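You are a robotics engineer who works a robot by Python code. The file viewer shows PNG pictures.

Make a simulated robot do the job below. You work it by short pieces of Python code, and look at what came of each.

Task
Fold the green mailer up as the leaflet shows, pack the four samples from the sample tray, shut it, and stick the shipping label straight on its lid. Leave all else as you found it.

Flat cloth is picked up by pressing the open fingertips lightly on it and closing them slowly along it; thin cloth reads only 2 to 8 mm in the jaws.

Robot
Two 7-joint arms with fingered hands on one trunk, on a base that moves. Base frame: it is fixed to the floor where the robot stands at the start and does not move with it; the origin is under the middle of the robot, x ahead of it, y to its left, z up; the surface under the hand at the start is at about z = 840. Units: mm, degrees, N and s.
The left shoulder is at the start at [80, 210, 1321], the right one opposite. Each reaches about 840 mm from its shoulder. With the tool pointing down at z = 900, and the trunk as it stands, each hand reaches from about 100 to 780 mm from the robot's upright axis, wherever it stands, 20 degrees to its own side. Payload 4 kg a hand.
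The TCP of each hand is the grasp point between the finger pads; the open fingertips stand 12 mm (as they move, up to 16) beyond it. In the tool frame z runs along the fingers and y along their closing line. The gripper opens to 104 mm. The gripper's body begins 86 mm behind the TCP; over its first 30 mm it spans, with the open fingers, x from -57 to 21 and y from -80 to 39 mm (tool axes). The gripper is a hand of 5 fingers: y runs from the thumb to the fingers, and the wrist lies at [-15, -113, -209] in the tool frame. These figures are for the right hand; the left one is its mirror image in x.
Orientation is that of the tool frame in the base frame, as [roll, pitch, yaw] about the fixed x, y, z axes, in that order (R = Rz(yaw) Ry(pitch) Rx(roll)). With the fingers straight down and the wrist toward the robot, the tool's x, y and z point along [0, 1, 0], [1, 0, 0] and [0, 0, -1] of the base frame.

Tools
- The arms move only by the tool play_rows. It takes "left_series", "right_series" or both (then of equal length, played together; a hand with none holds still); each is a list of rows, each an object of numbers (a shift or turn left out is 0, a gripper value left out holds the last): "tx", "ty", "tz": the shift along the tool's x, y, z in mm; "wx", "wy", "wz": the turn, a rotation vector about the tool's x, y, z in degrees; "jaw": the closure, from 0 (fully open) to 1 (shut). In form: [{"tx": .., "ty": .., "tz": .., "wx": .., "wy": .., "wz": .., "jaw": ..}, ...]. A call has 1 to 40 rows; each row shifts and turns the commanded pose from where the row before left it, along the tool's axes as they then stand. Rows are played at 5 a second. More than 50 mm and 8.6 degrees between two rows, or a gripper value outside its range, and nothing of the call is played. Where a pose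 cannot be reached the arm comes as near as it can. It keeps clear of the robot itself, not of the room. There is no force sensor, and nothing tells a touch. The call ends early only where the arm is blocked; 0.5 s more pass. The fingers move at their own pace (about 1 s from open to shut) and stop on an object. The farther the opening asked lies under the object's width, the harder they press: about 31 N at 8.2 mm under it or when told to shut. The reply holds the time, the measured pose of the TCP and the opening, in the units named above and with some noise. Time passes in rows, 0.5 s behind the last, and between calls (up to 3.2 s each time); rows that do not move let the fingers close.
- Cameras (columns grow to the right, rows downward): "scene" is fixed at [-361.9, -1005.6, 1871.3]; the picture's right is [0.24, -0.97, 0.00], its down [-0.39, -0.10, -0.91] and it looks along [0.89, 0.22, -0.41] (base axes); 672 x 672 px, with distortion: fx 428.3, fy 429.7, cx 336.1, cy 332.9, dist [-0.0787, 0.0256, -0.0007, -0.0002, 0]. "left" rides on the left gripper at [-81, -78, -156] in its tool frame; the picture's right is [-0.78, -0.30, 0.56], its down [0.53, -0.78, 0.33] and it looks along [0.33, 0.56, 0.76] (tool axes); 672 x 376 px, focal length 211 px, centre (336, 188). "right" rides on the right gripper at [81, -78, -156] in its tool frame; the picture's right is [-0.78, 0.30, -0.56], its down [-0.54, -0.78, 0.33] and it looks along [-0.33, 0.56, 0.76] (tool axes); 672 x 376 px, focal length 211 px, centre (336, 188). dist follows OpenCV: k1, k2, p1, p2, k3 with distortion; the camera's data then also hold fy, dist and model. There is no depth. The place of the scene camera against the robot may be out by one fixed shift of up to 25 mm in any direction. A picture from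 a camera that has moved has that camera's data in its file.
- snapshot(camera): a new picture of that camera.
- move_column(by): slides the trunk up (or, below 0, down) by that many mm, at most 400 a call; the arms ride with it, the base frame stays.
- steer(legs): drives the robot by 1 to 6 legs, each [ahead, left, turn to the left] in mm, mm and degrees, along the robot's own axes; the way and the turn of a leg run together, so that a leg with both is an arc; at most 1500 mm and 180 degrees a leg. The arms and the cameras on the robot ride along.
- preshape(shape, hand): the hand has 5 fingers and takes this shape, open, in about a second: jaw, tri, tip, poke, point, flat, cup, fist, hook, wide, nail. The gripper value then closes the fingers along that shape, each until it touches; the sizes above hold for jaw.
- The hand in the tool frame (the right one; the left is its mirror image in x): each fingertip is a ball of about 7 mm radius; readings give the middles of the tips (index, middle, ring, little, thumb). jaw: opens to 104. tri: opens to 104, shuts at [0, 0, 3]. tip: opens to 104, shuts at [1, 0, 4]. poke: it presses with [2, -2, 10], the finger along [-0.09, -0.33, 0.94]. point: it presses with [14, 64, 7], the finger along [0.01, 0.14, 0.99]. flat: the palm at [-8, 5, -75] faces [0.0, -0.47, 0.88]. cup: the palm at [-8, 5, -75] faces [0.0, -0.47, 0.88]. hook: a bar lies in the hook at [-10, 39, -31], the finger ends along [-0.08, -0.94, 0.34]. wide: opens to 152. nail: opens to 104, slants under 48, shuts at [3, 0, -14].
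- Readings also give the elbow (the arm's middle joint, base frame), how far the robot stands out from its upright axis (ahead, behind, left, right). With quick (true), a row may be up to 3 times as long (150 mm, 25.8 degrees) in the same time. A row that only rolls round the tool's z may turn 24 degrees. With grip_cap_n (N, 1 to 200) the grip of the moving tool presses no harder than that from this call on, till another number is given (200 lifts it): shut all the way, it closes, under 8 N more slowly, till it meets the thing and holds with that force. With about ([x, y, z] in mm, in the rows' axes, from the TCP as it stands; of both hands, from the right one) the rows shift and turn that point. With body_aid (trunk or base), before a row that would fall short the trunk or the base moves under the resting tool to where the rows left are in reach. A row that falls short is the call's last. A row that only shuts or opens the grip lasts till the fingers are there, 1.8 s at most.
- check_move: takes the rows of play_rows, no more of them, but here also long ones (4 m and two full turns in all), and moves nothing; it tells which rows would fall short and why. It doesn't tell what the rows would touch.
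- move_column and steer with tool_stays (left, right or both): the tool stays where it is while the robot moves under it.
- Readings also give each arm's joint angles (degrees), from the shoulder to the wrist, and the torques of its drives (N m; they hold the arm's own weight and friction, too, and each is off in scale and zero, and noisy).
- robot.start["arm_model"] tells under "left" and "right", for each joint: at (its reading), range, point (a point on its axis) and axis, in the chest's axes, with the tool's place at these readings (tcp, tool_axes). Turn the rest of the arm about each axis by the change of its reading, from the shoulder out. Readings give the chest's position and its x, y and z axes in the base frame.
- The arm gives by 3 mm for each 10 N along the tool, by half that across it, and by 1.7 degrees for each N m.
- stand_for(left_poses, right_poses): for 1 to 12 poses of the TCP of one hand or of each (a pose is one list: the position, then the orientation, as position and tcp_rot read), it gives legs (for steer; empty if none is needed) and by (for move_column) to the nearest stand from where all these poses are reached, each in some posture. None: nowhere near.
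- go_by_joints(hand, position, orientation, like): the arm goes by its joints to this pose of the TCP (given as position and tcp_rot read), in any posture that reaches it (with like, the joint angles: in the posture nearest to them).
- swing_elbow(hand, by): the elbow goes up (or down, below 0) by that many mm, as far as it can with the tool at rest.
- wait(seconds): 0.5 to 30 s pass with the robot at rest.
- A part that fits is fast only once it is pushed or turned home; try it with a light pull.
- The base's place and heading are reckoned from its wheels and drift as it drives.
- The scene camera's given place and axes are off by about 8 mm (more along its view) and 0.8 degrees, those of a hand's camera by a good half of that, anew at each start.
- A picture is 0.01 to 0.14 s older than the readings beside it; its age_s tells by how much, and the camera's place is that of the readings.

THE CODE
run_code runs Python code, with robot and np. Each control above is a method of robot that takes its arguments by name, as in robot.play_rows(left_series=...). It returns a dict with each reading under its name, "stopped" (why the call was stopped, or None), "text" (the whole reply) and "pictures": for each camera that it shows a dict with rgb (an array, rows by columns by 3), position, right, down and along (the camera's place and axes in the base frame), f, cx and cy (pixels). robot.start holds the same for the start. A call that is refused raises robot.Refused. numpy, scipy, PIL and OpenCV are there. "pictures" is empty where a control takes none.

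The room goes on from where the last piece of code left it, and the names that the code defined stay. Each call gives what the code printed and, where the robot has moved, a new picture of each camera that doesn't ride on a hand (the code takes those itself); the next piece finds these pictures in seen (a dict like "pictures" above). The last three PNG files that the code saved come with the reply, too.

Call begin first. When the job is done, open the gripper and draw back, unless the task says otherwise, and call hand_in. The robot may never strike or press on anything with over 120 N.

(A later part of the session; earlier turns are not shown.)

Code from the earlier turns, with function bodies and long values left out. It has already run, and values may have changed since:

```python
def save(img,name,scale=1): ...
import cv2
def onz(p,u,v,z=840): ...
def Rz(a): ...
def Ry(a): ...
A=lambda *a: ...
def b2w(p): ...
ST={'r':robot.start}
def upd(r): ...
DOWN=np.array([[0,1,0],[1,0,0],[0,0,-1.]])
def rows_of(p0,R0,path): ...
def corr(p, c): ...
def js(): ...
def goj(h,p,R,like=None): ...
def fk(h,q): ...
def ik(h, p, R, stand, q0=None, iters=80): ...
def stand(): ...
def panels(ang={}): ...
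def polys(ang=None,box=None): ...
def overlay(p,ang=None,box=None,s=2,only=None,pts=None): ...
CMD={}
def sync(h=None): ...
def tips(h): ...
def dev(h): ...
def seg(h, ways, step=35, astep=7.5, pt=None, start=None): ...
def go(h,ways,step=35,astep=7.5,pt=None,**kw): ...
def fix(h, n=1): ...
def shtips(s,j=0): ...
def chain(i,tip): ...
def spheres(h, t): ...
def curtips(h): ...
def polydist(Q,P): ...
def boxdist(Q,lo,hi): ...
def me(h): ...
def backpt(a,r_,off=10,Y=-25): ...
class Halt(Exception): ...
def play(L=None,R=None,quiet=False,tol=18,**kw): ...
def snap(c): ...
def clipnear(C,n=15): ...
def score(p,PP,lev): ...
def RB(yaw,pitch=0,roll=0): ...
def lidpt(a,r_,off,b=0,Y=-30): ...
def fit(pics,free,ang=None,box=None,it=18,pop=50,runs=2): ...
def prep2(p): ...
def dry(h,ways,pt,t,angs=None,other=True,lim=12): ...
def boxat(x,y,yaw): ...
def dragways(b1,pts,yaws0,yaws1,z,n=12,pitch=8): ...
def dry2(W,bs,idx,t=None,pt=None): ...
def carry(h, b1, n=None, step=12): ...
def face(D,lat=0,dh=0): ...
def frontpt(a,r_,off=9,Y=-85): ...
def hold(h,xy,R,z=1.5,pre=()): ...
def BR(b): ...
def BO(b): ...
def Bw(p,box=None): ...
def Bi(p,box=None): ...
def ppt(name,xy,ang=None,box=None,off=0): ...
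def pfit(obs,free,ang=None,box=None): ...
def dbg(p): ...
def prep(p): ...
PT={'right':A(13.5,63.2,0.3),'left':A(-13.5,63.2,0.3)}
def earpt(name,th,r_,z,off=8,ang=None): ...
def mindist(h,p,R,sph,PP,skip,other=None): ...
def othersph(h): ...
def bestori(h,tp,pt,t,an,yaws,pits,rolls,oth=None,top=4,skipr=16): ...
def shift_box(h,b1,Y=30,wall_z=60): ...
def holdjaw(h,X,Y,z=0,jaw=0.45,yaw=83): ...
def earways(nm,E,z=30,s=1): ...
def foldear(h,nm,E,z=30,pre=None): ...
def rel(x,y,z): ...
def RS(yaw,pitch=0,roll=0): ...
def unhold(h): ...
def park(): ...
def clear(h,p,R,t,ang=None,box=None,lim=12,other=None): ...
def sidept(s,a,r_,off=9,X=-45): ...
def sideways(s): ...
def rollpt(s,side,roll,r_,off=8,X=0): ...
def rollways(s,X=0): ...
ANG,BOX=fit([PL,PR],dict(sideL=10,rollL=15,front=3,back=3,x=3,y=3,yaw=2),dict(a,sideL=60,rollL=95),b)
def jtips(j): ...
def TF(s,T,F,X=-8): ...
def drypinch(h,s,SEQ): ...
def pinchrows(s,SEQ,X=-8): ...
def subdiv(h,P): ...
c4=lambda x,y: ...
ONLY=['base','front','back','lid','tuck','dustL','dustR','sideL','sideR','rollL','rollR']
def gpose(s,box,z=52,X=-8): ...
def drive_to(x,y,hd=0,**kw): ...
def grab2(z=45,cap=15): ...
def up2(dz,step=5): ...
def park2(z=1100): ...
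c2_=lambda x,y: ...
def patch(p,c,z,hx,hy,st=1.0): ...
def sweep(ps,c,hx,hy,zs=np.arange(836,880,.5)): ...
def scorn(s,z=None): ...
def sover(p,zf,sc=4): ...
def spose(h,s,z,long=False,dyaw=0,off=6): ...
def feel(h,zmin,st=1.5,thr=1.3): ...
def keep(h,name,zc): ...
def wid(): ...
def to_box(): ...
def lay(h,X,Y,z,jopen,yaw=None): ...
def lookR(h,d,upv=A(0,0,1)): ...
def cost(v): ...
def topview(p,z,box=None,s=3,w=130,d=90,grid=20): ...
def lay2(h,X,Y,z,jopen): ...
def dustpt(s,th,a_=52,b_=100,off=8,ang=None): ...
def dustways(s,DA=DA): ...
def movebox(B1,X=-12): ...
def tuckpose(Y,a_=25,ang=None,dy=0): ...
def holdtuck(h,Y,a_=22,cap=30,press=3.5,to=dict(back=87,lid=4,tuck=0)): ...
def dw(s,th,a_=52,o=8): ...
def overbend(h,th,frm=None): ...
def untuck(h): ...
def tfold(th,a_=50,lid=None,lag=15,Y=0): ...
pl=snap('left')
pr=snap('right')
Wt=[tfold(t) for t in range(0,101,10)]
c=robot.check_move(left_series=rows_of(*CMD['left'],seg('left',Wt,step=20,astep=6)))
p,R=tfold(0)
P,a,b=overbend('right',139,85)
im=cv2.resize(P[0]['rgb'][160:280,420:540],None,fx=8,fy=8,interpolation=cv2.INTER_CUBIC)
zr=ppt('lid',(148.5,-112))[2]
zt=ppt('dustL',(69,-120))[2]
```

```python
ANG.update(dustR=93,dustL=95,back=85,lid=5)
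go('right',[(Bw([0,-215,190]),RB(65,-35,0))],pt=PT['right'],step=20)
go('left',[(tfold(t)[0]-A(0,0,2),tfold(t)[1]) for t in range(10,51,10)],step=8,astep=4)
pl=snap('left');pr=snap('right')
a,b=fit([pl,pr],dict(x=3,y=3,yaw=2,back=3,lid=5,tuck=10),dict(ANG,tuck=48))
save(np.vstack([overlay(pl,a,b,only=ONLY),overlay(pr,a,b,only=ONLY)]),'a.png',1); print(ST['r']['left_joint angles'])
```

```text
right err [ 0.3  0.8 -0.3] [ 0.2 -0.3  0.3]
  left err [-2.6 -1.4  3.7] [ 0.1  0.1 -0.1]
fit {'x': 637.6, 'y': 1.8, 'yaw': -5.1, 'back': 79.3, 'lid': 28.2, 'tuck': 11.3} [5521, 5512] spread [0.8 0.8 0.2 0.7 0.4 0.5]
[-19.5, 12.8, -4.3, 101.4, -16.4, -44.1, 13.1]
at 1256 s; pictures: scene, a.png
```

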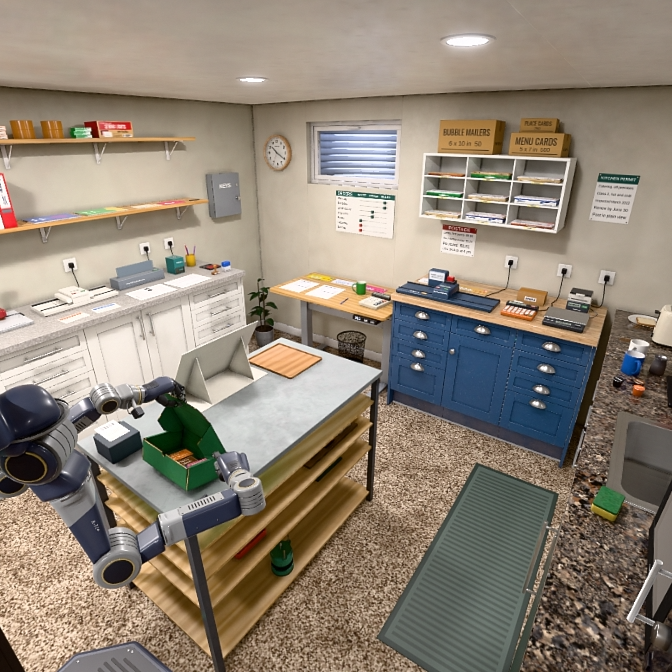

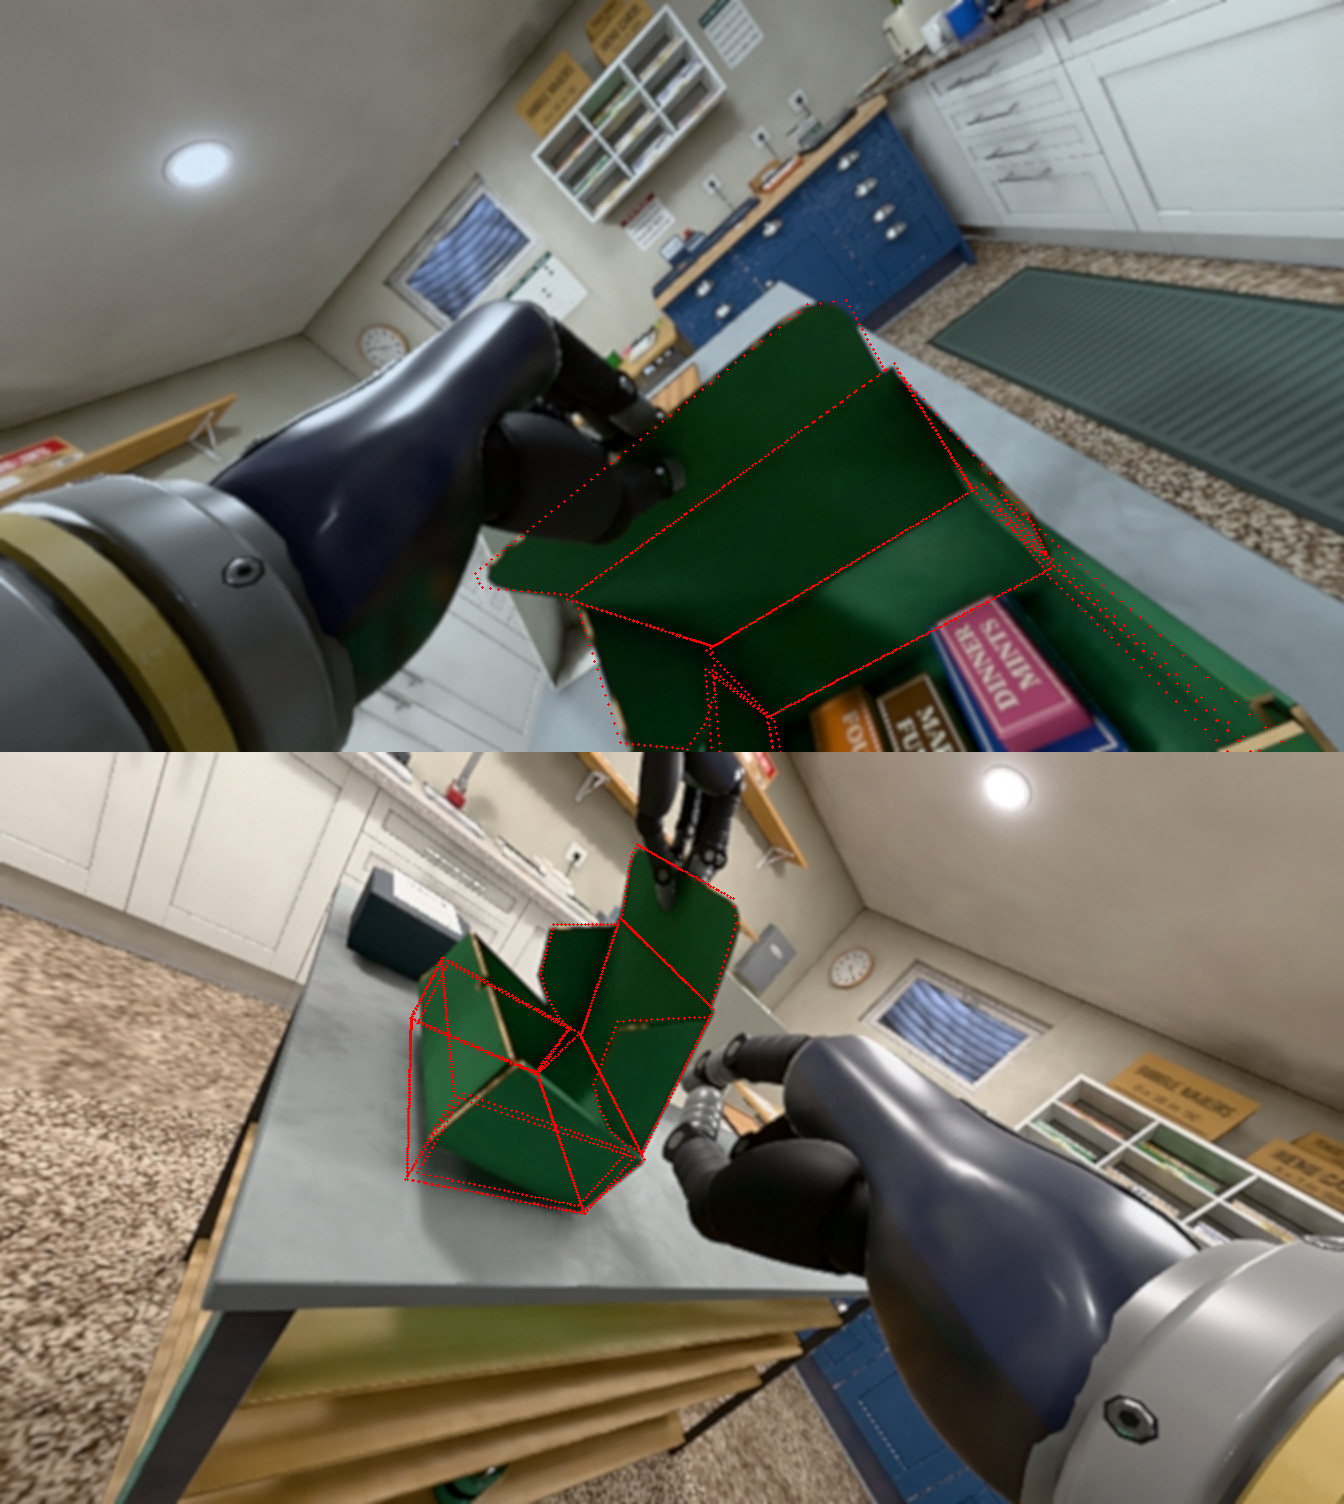

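```python
go('left',[(tfold(t)[0]+A(0,0,0)+Rz(BOX['yaw'])@A((50-t)*0.15,0,0),tfold(t)[1]) for t in (45,40,35,30,20,10,0)],step=5,astep=3)
pl=snap('left');pr=snap('right')
a,b=fit([pl,pr],dict(x=8,y=3,yaw=2,back=3,lid=5,tuck=6),dict(ANG,tuck=2),dict(BOX,x=BOX['x']+10))
save(np.vstack([overlay(pl,a,b,only=ONLY),overlay(pr,a,b,only=ONLY)]),'a.png',1)
```

```text
left err [ 1.4 -1.2 -0.2] [0.2 0.3 0.1]
fit {'x': 623.9, 'y': 0.2, 'yaw': -3.6, 'back': 84.5, 'lid': 3.8, 'tuck': 6.7} [6259, 6250] spread [0.3 0.1 0.1 2.4 3.6 1.6]
at 1260 s; pictures: scene, a.png
```

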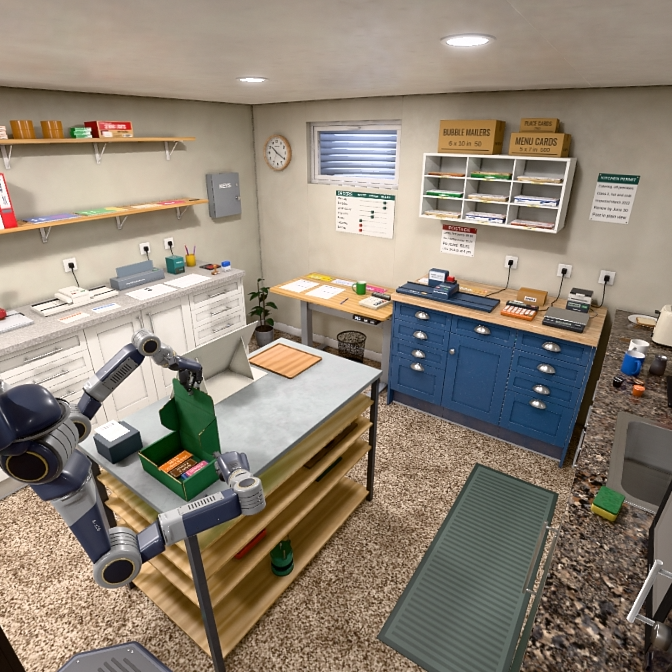

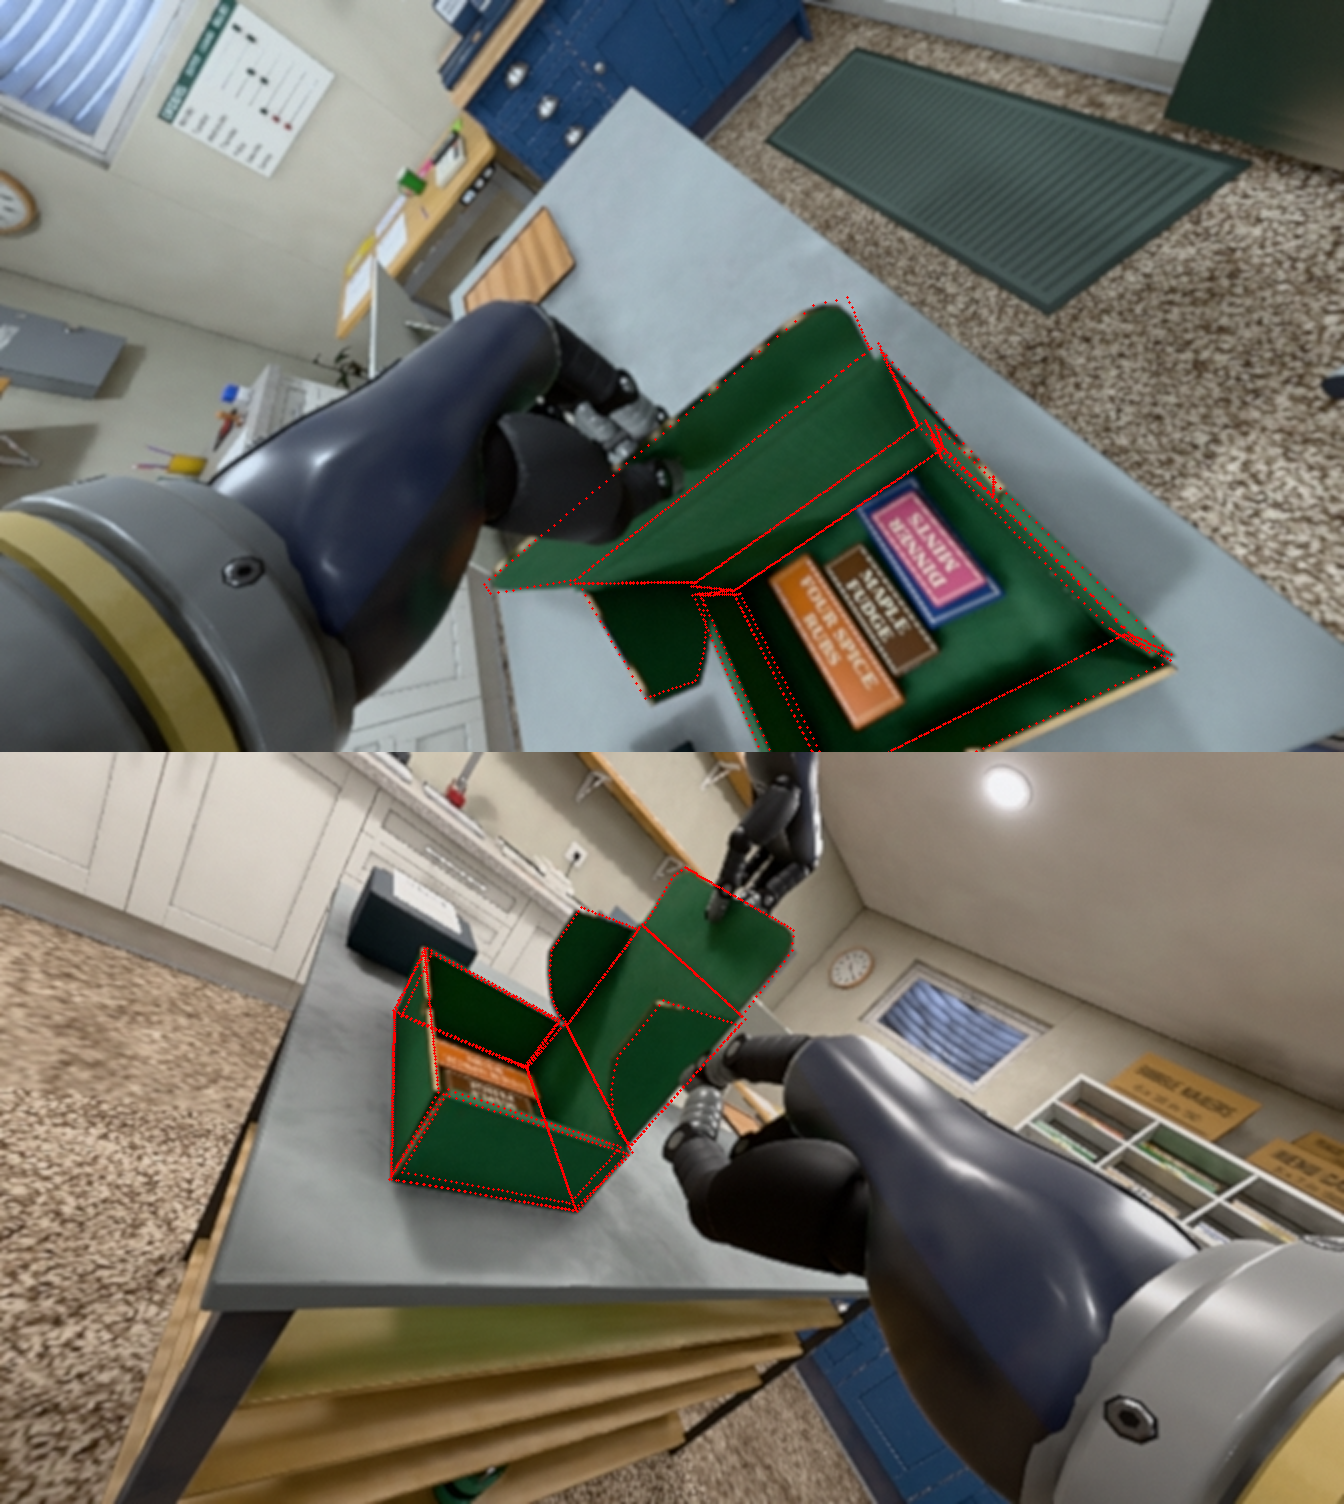

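```python
ANG.update(a);BOX.update(b); ANG.update(back=85,lid=4,tuck=5)
def tfold2(th,lam,lead=0,a_=50,back=85):
    t=np.radians(th); r=np.sqrt(148.5**2+a_**2+2*148.5*a_*np.cos(t)); bk=lam+np.degrees(np.arcsin(a_*np.sin(t)/r))
    an=dict(ANG,tuck=th,back=back,lid=90-bk-back); tot=90-bk+th+lead
    R=Rz(BOX['yaw'])@Ry(90-tot)@Rz(-6)@DOWN
    return ppt('tuck',(a_,0),an)-R@A(0,0,3.5),R,an
print(Bi(CMD['left'][0]),Bi(tfold2(5,0)[0]))
TS=[(5,7,0),(8,7,15),(15,7,22),(25,6,22),(35,4,18),(50,2,12),(65,0,5),(80,-3,-3),(92,-5,-8),(102,-6,-12)]
pR,RR=gpose(-1,BOX,48,-48)
print(ik('right',pR,RR,stand(),ST['r']['right_joint angles']))
for z in (48,100,140): print(clear('right',gpose(-1,BOX,z,-48)[0],RR,jtips(.6),tfold2(5,7)[2],lim=15))
q=ST['r']['left_joint angles']
for t in TS:
    p,R,an=tfold2(*t); q,e,m,el=ik('left',p,R,stand(),q); print(t,round(an['lid']),Bi(p),clear('left',p,R,jtips(.97),an,other=(pR,RR,jtips(.95)),lim=30),clear('right',pR,RR,jtips(.95),an,lim=30).get('dustR'),round(e),round(m))
```

```text
[ 85.4  -3.9 280.7] [ 83.2   0.  280.5]
(array([ 28.1,  33. , -55.7,  63.2,  62.4, -70.6, -73.4]), np.float64(1.2789769243681803e-13), np.float64(44.37629308188954), array([ 299.6, -344.6, 1111.5]))
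{}
{}
{}
(5, 7, 0) -3 [107.8   0.  279.1] {'tuck': ('index2', 0)} ('palm', 19) 0 32
(8, 7, 15) -4 [106.7  -0.  278.8] {'tuck': ('index1', -1)} ('palm', 20) 0 47
(15, 7, 22) -6 [105.9  -0.  277.6] {'tuck': ('index1', -3)} ('palm', 22) 0 61
(25, 6, 22) -7 [101.8  -0.  275.5] {'tuck': ('index1', -3)} ('palm', 25) 0 59
(35, 4, 18) -8 [ 94.5   0.  272.5] {'tuck': ('index1', -2)} ('palm', 25) 0 58
(50, 2, 12) -9 [ 87.2  -0.  265.6] {'tuck': ('index2', 0)} ('palm', 27) 0 59
(65, 0, 5) -10 [ 80.5   0.  256.3] {'tuck': ('index2', 0)} ('palm', 29) 0 62
(80, -3, -3) -9 [ 71.7  -0.  244.8] {'tuck': ('index2', 0)} ('palm', 28) 0 65
(92, -5, -8) -9 [ 66.6   0.  234.3] {'tuck': ('index2', 0)} ('palm', 27) 0 50
(102, -6, -12) -9 [ 64.7  -0.  225.2] {'tuck': ('index2', 0), 'OTHER': ('cam', 30)} ('palm', 27) 0 41
at 1260 s; pictures: none, as the robot has not moved
```

```python
p,R,an=tfold2(5,7); go('left',[(p+A(0,0,1),R)],step=6)
go('right',[(Bw([-50,-200,190]),RB(75,-10))],step=20); upd(robot.preshape(shape='jaw',hand='right'))
RR=RB(94)
go('right',[(Bw([-48,-117.5,130]),RR,0.6)],step=20); fix('right')
pl=snap('left');pr=snap('right')
a,b=fit([pl,pr],dict(x=3,y=3,yaw=2,back=3,lid=4,tuck=4),an); BOX.update(b); RR=RB(94)
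go('right',[(Bw([-48,-117.5,50]),RR,0.6)],step=12); go('right',[(None,None,1.0)]*5,grip_cap_n=25); go('right',[(Bw([-48,-117.5,48]),RR)])
t0=np.array(ST['r']['left_joint torques'])
for t in TS[1:4]:
    p,R,an=tfold2(*t); go('left',[(p-A(0,0,2),R)],step=4,astep=4); print(np.array(ST['r']['left_joint torques'])-t0)
pl=snap('left');pr=snap('right')
a,b=fit([pl,pr],dict(x=2,y=2,yaw=2,back=3,lid=5,tuck=10),an)
save(np.vstack([overlay(pl,a,b,only=ONLY),overlay(pr,a,b,only=ONLY)]),'a.png',1)
```

```text
left err [-0.7  0.4 -0.9] [ 0.1  0.4 -0.1]
  right err [-0.6  0.3  0.9] [-0.2 -0.  -0.1]
  right err [-0.6 -1.   1.3] [-0.1 -0.3 -0. ]
  right fixed (array([-0.3,  1.7,  0. ]), array([ 0. , -0.2,  0.1]))
fit {'x': 628.2, 'y': 3.0, 'yaw': -2.2, 'back': 88.9, 'lid': -8.3, 'tuck': 7.8} [4868, 4862] spread [0.2 0.4 0.1 5.9 8.9 2.2]
  right err [ 0.4  0.5 -1. ] [-0.   0.3  0.2]
  right err [ 0.2  1.4 -1.5] [0.1 0.2 0.3]
  right err [0.3 1.4 0. ] [0.1 0.2 0.3]
  left err [ 0.4 -1.6  2.8] [ 0.2  0.4 -0.3]
[ 2.5 -3.8  1.2 -1.6 -0.9 -0.5 -0.1]
  left err [-1.9 -1.6  0.9] [ 0.4  0.8 -0.3]
[ 2.3 -4.8  1.5 -0.4 -1.1  0.1 -0. ]
  left err [-1.8 -1.2  1.9] [ 0.4  0.5 -0.3]
[ 1.5 -6.2  1.6 -0.8 -0.8 -0.1  0. ]
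fit {'x': 629.3, 'y': 5.8, 'yaw': -2.6, 'back': 86.3, 'lid': -7.7, 'tuck': 28.6} [9332, 9309] spread [0.4 0.7 0.7 5.1 6.9 1.5]
at 1274 s; pictures: scene, a.png
```

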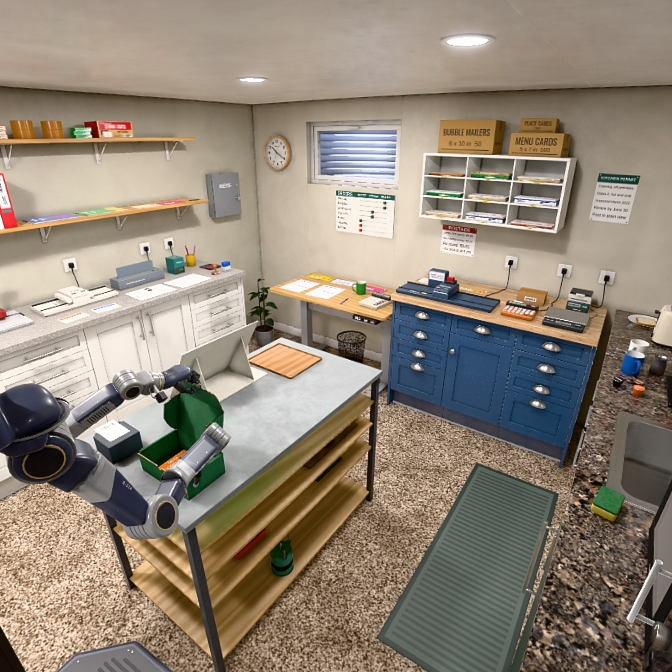

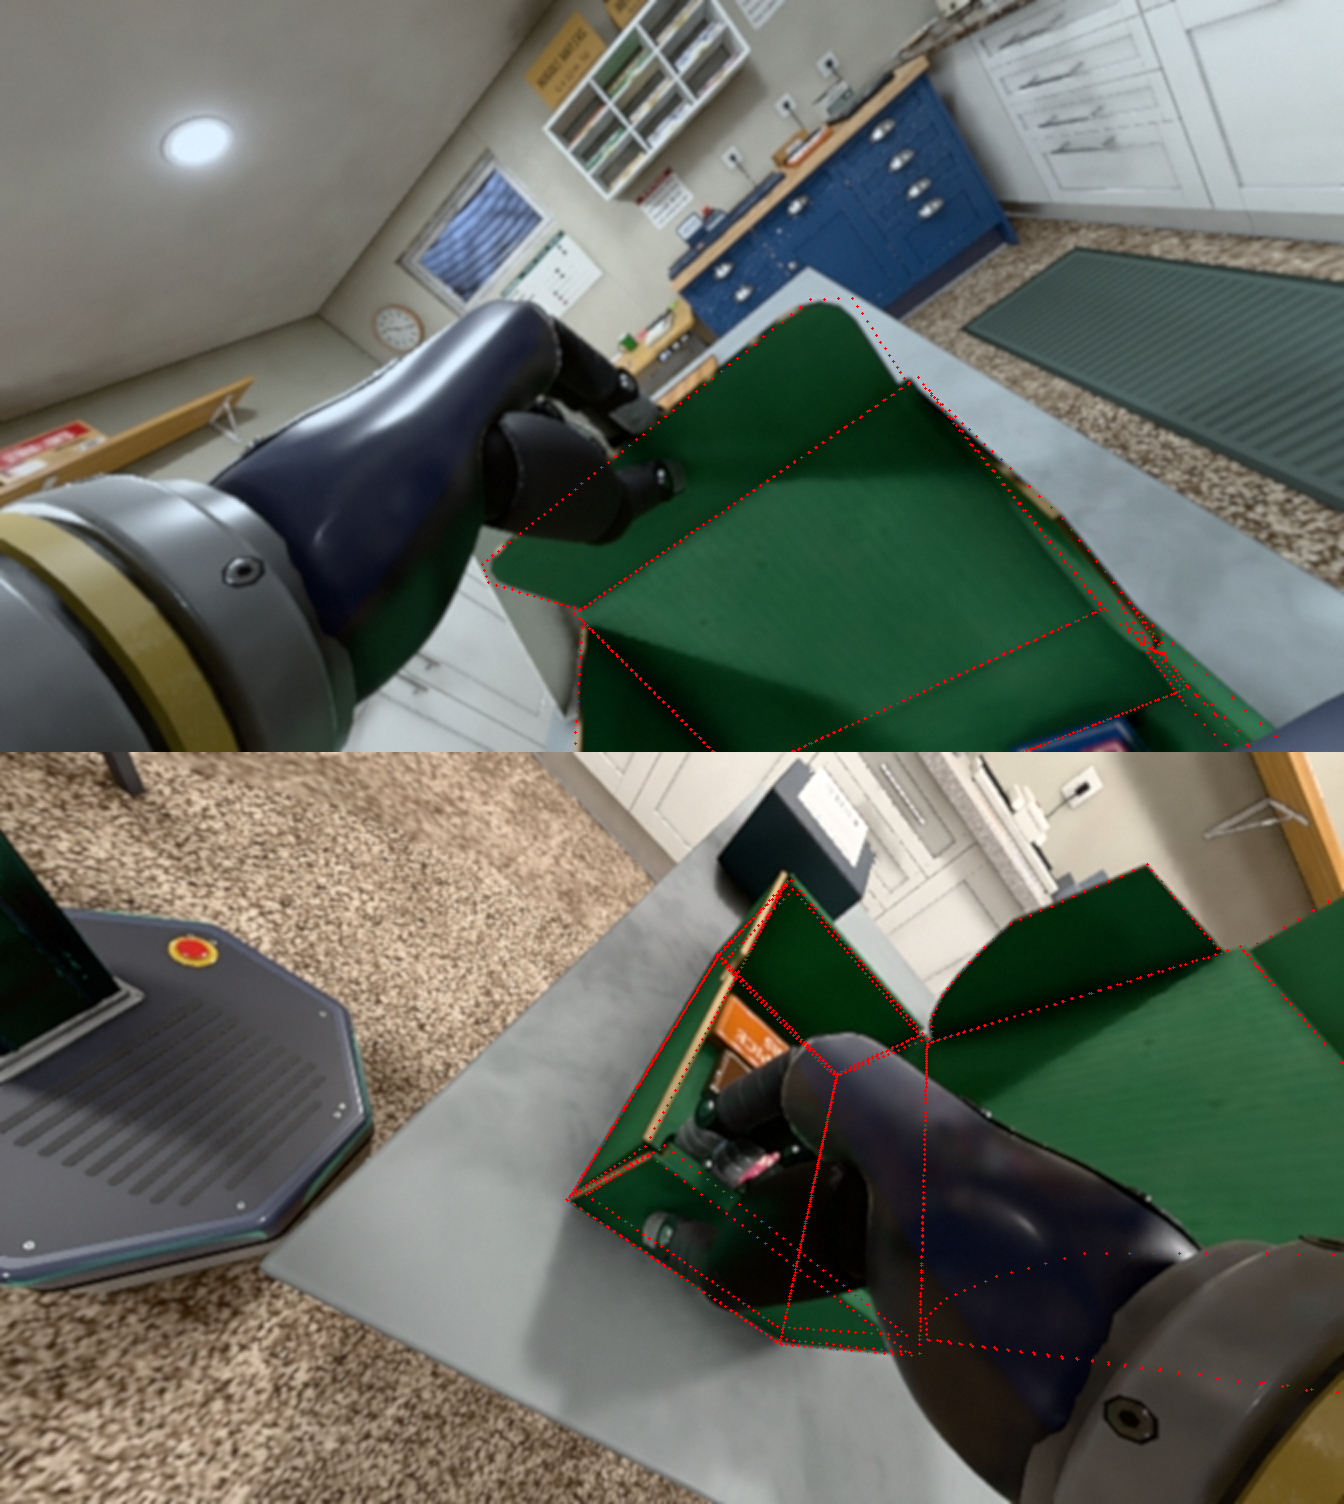

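```python
BOX.update(b)
for t in TS[4:7]:
    p,R,an=tfold2(*t); go('left',[(p-A(0,0,1),R)],step=5,astep=4)
p1=snap('left'); an1=an
for t in TS[7:]:
    p,R,an=tfold2(*t); go('left',[(p,R)],step=5,astep=4)
pl=snap('left');pr=snap('right'); print(ST['r']['left_joint angles'],Bi(b2w(ST['r']['left_elbow'])) if 'b2w' in globals() else '',dev('right'))
a,b=fit([pl,pr],dict(x=2,y=2,yaw=2,back=3,lid=5,tuck=8),an)
save(np.vstack([overlay(p1,an1,only=ONLY),overlay(pl,a,b,only=ONLY),overlay(pr,a,b,only=ONLY)]),'a.png',.75)
```

```text
left err [-2.1 -3.1  3.3] [ 0.3  0.5 -0.4]
  left err [-2.6 -3.9  3.4] [ 0.3  0.2 -0.4]
  left err [-2.5 -3.5  4.6] [ 0.5  0.  -0.5]
  left err [-1.1 -4.6  4.4] [ 0.3 -0.  -0.2]
  left err [-0.7 -3.7  4.5] [ 0.  -0.3 -0.3]
  left err [-0.4 -3.   3.7] [-0.1 -0.3 -0.5]
[-15.5, 9.9, -9.6, 64.9, -155.9, -42.1, 150.0] [-440.8  130.7  229.1] (array([-0.1,  2.4, -0.1]), array([0.3, 0.1, 0.5]))
fit {'x': 626.7, 'y': 5.4, 'yaw': -1.7, 'back': 81.3, 'lid': -3.8, 'tuck': 97.9} [8614, 8601] spread [0.2 0.  0.1 0.7 1.3 0.3]
at 1280 s; pictures: scene, a.png
```

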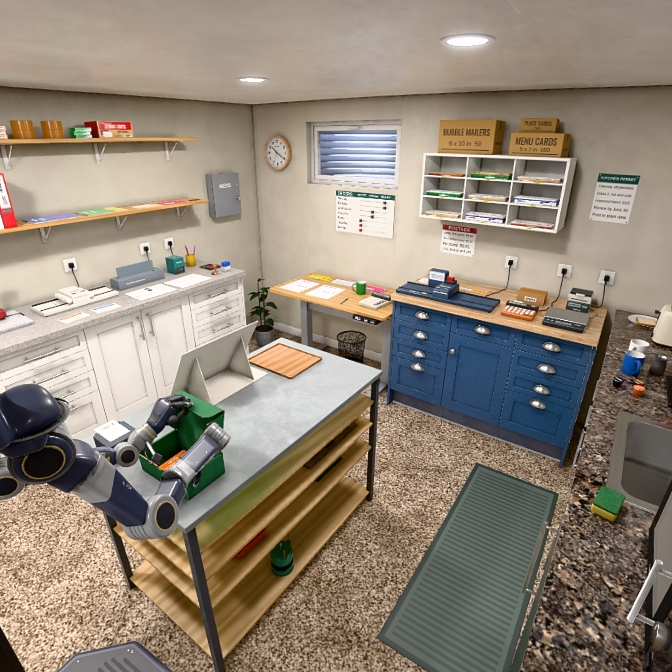

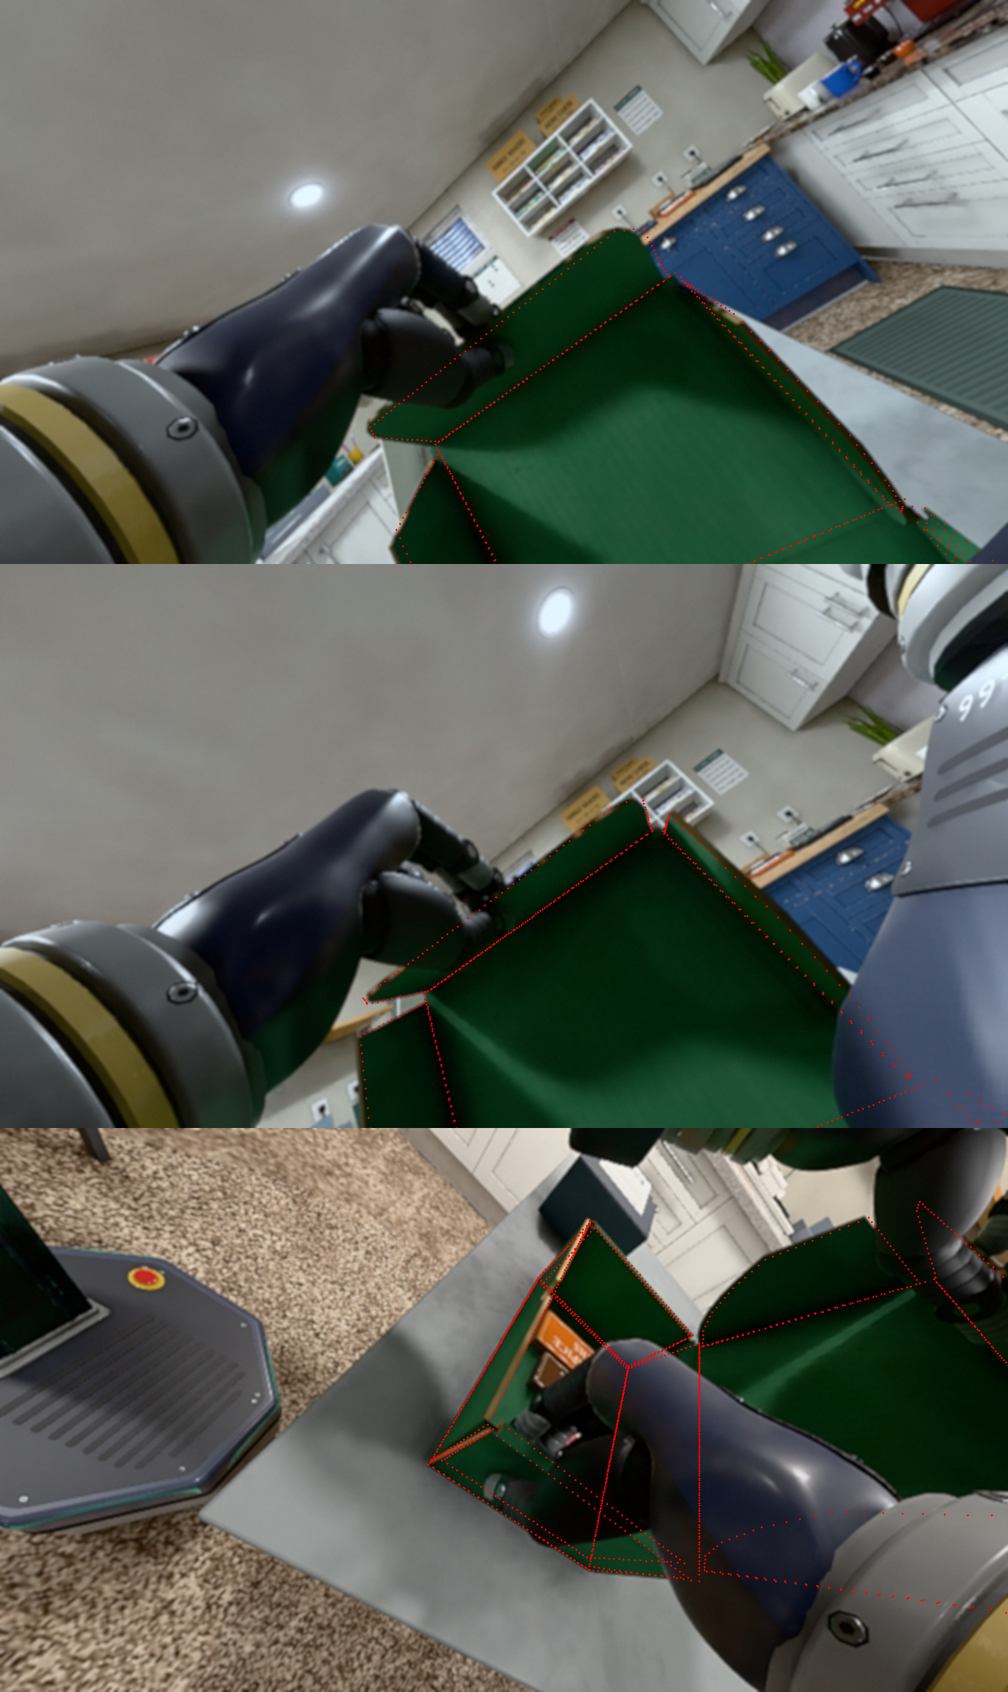

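```python
BOX.update(b)
p,R,an=tfold2(110,-6,-18); go('left',[(p,R)],step=5,astep=4); p1=snap('left'); fit([p1],dict(lid=3,back=2,tuck=5),an,runs=1)
go('left',[tfold2(*t)[:2] for t in [(100,-6,-14),(88,-6,-10),(76,-6,-6)]],step=5,astep=4)
go('left',[(None,None,0.5)]*3)
p,R=CMD['left']; go('left',[(p-R[:,2]*50,R),(p-R[:,2]*70+A(0,40,30),R)],step=15)
pl=snap('left');pr=snap('right'); print(ST['r']['left_joint angles'])
a,b=fit([pl,pr],dict(x=2,y=2,yaw=2,back=3,lid=6,tuck=8),tfold2(72,-6)[2]); ANG.update(a);BOX.update(b)
save(np.vstack([overlay(pl,a,b,only=ONLY),overlay(pr,a,b,only=ONLY)]),'a.png',1)
```

```text
left err [-1.  -4.5  7.8] [-0.1 -0.8 -0.4]
fit {'lid': -5.8, 'back': 82.4, 'tuck': 104.6} [4605] spread [0. 0. 0.]
  left err [-1.5 -2.5  0.7] [ 0.1  0.  -0.6]
  left err [-1.2  0.7 -1. ] [ 0.2  0.2 -0.1]
  left err [ 1.4 -0.8 -0.4] [ 0.2  0.2 -0.2]
[-25.9, -3.9, 4.8, 108.4, -59.6, -16.5, 52.0]
fit {'x': 629.6, 'y': 3.8, 'yaw': -2.3, 'back': 85.6, 'lid': -4.2, 'tuck': 72.6} [9022, 9004] spread [0.3 0.1 0.  0.4 0.6 0.2]
at 1288 s; pictures: scene, a.png
```

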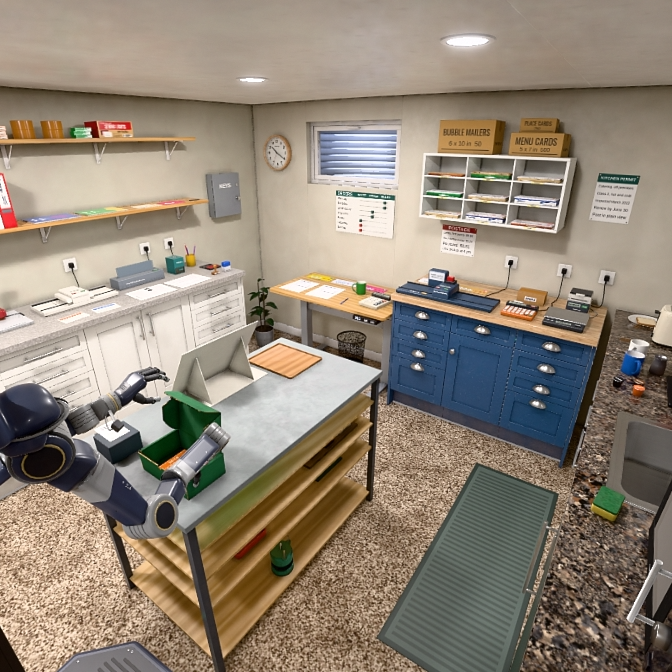

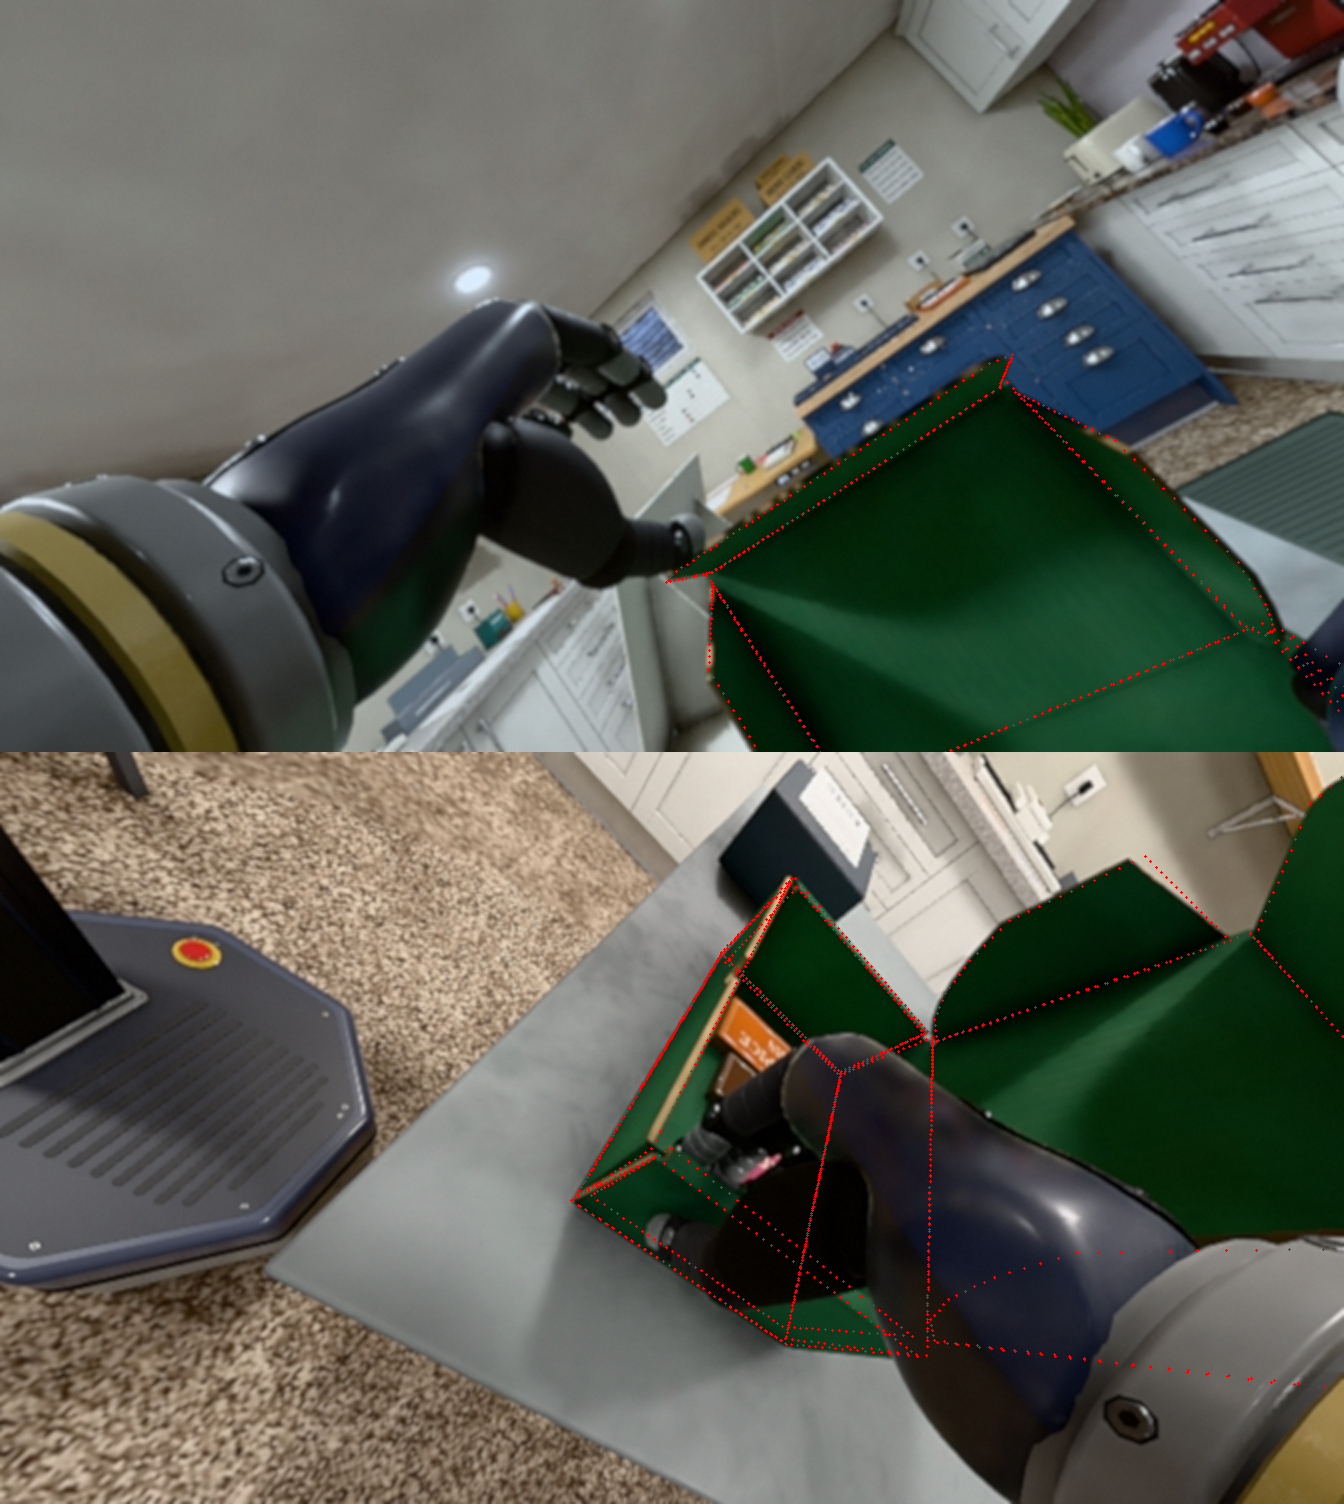

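```python
go('right',[(Bw([-48,-117.5,50]),None)],quiet=True); go('right',[(None,None,0.6)]*3,quiet=True)
go('right',[(Bw([-50,-117.5,125]),None),(Bw([-90,-190,190]),RB(45,-25))],step=18)
go('left',[(Bw([-90,190,210]),RB(-20,-35))],step=25)
pl=snap('left');pr=snap('right'); print(ST['r']['left_joint angles'])
a,b=fit([pl,pr],dict(x=2,y=2,yaw=2,back=2,lid=3,tuck=3,dustL=5,dustR=5,front=2),runs=3); ANG.update(a);BOX.update(b)
save(np.vstack([overlay(pl,a,b,only=ONLY),overlay(pr,a,b,only=ONLY)]),'a.png',1)
for nm,p_ in (('left',pl),('right',pr)): print(Bi(p_['position']))
```

```text
right err [ 2.2 -0.1 -0.6] [0.  0.3 0.1]
  left err [2.2 0.  1.1] [ 0.   0.1 -0.1]
[-79.4, -59.6, 57.7, 109.3, 51.2, -2.5, -2.2]
fit {'x': 631.3, 'y': 2.4, 'yaw': -2.6, 'back': 84.0, 'lid': -1.4, 'tuck': 71.1, 'dustL': 94.3, 'dustR': 91.6, 'front': 85.0} [6906, 6906, 6882] spread [0.4 0.  0.1 2.4 3.6 1.  1.3 1.  0.3]
[-264.6  161.   290.7]
[-234.  -224.9  293.4]
at 1296 s; pictures: scene, a.png
```

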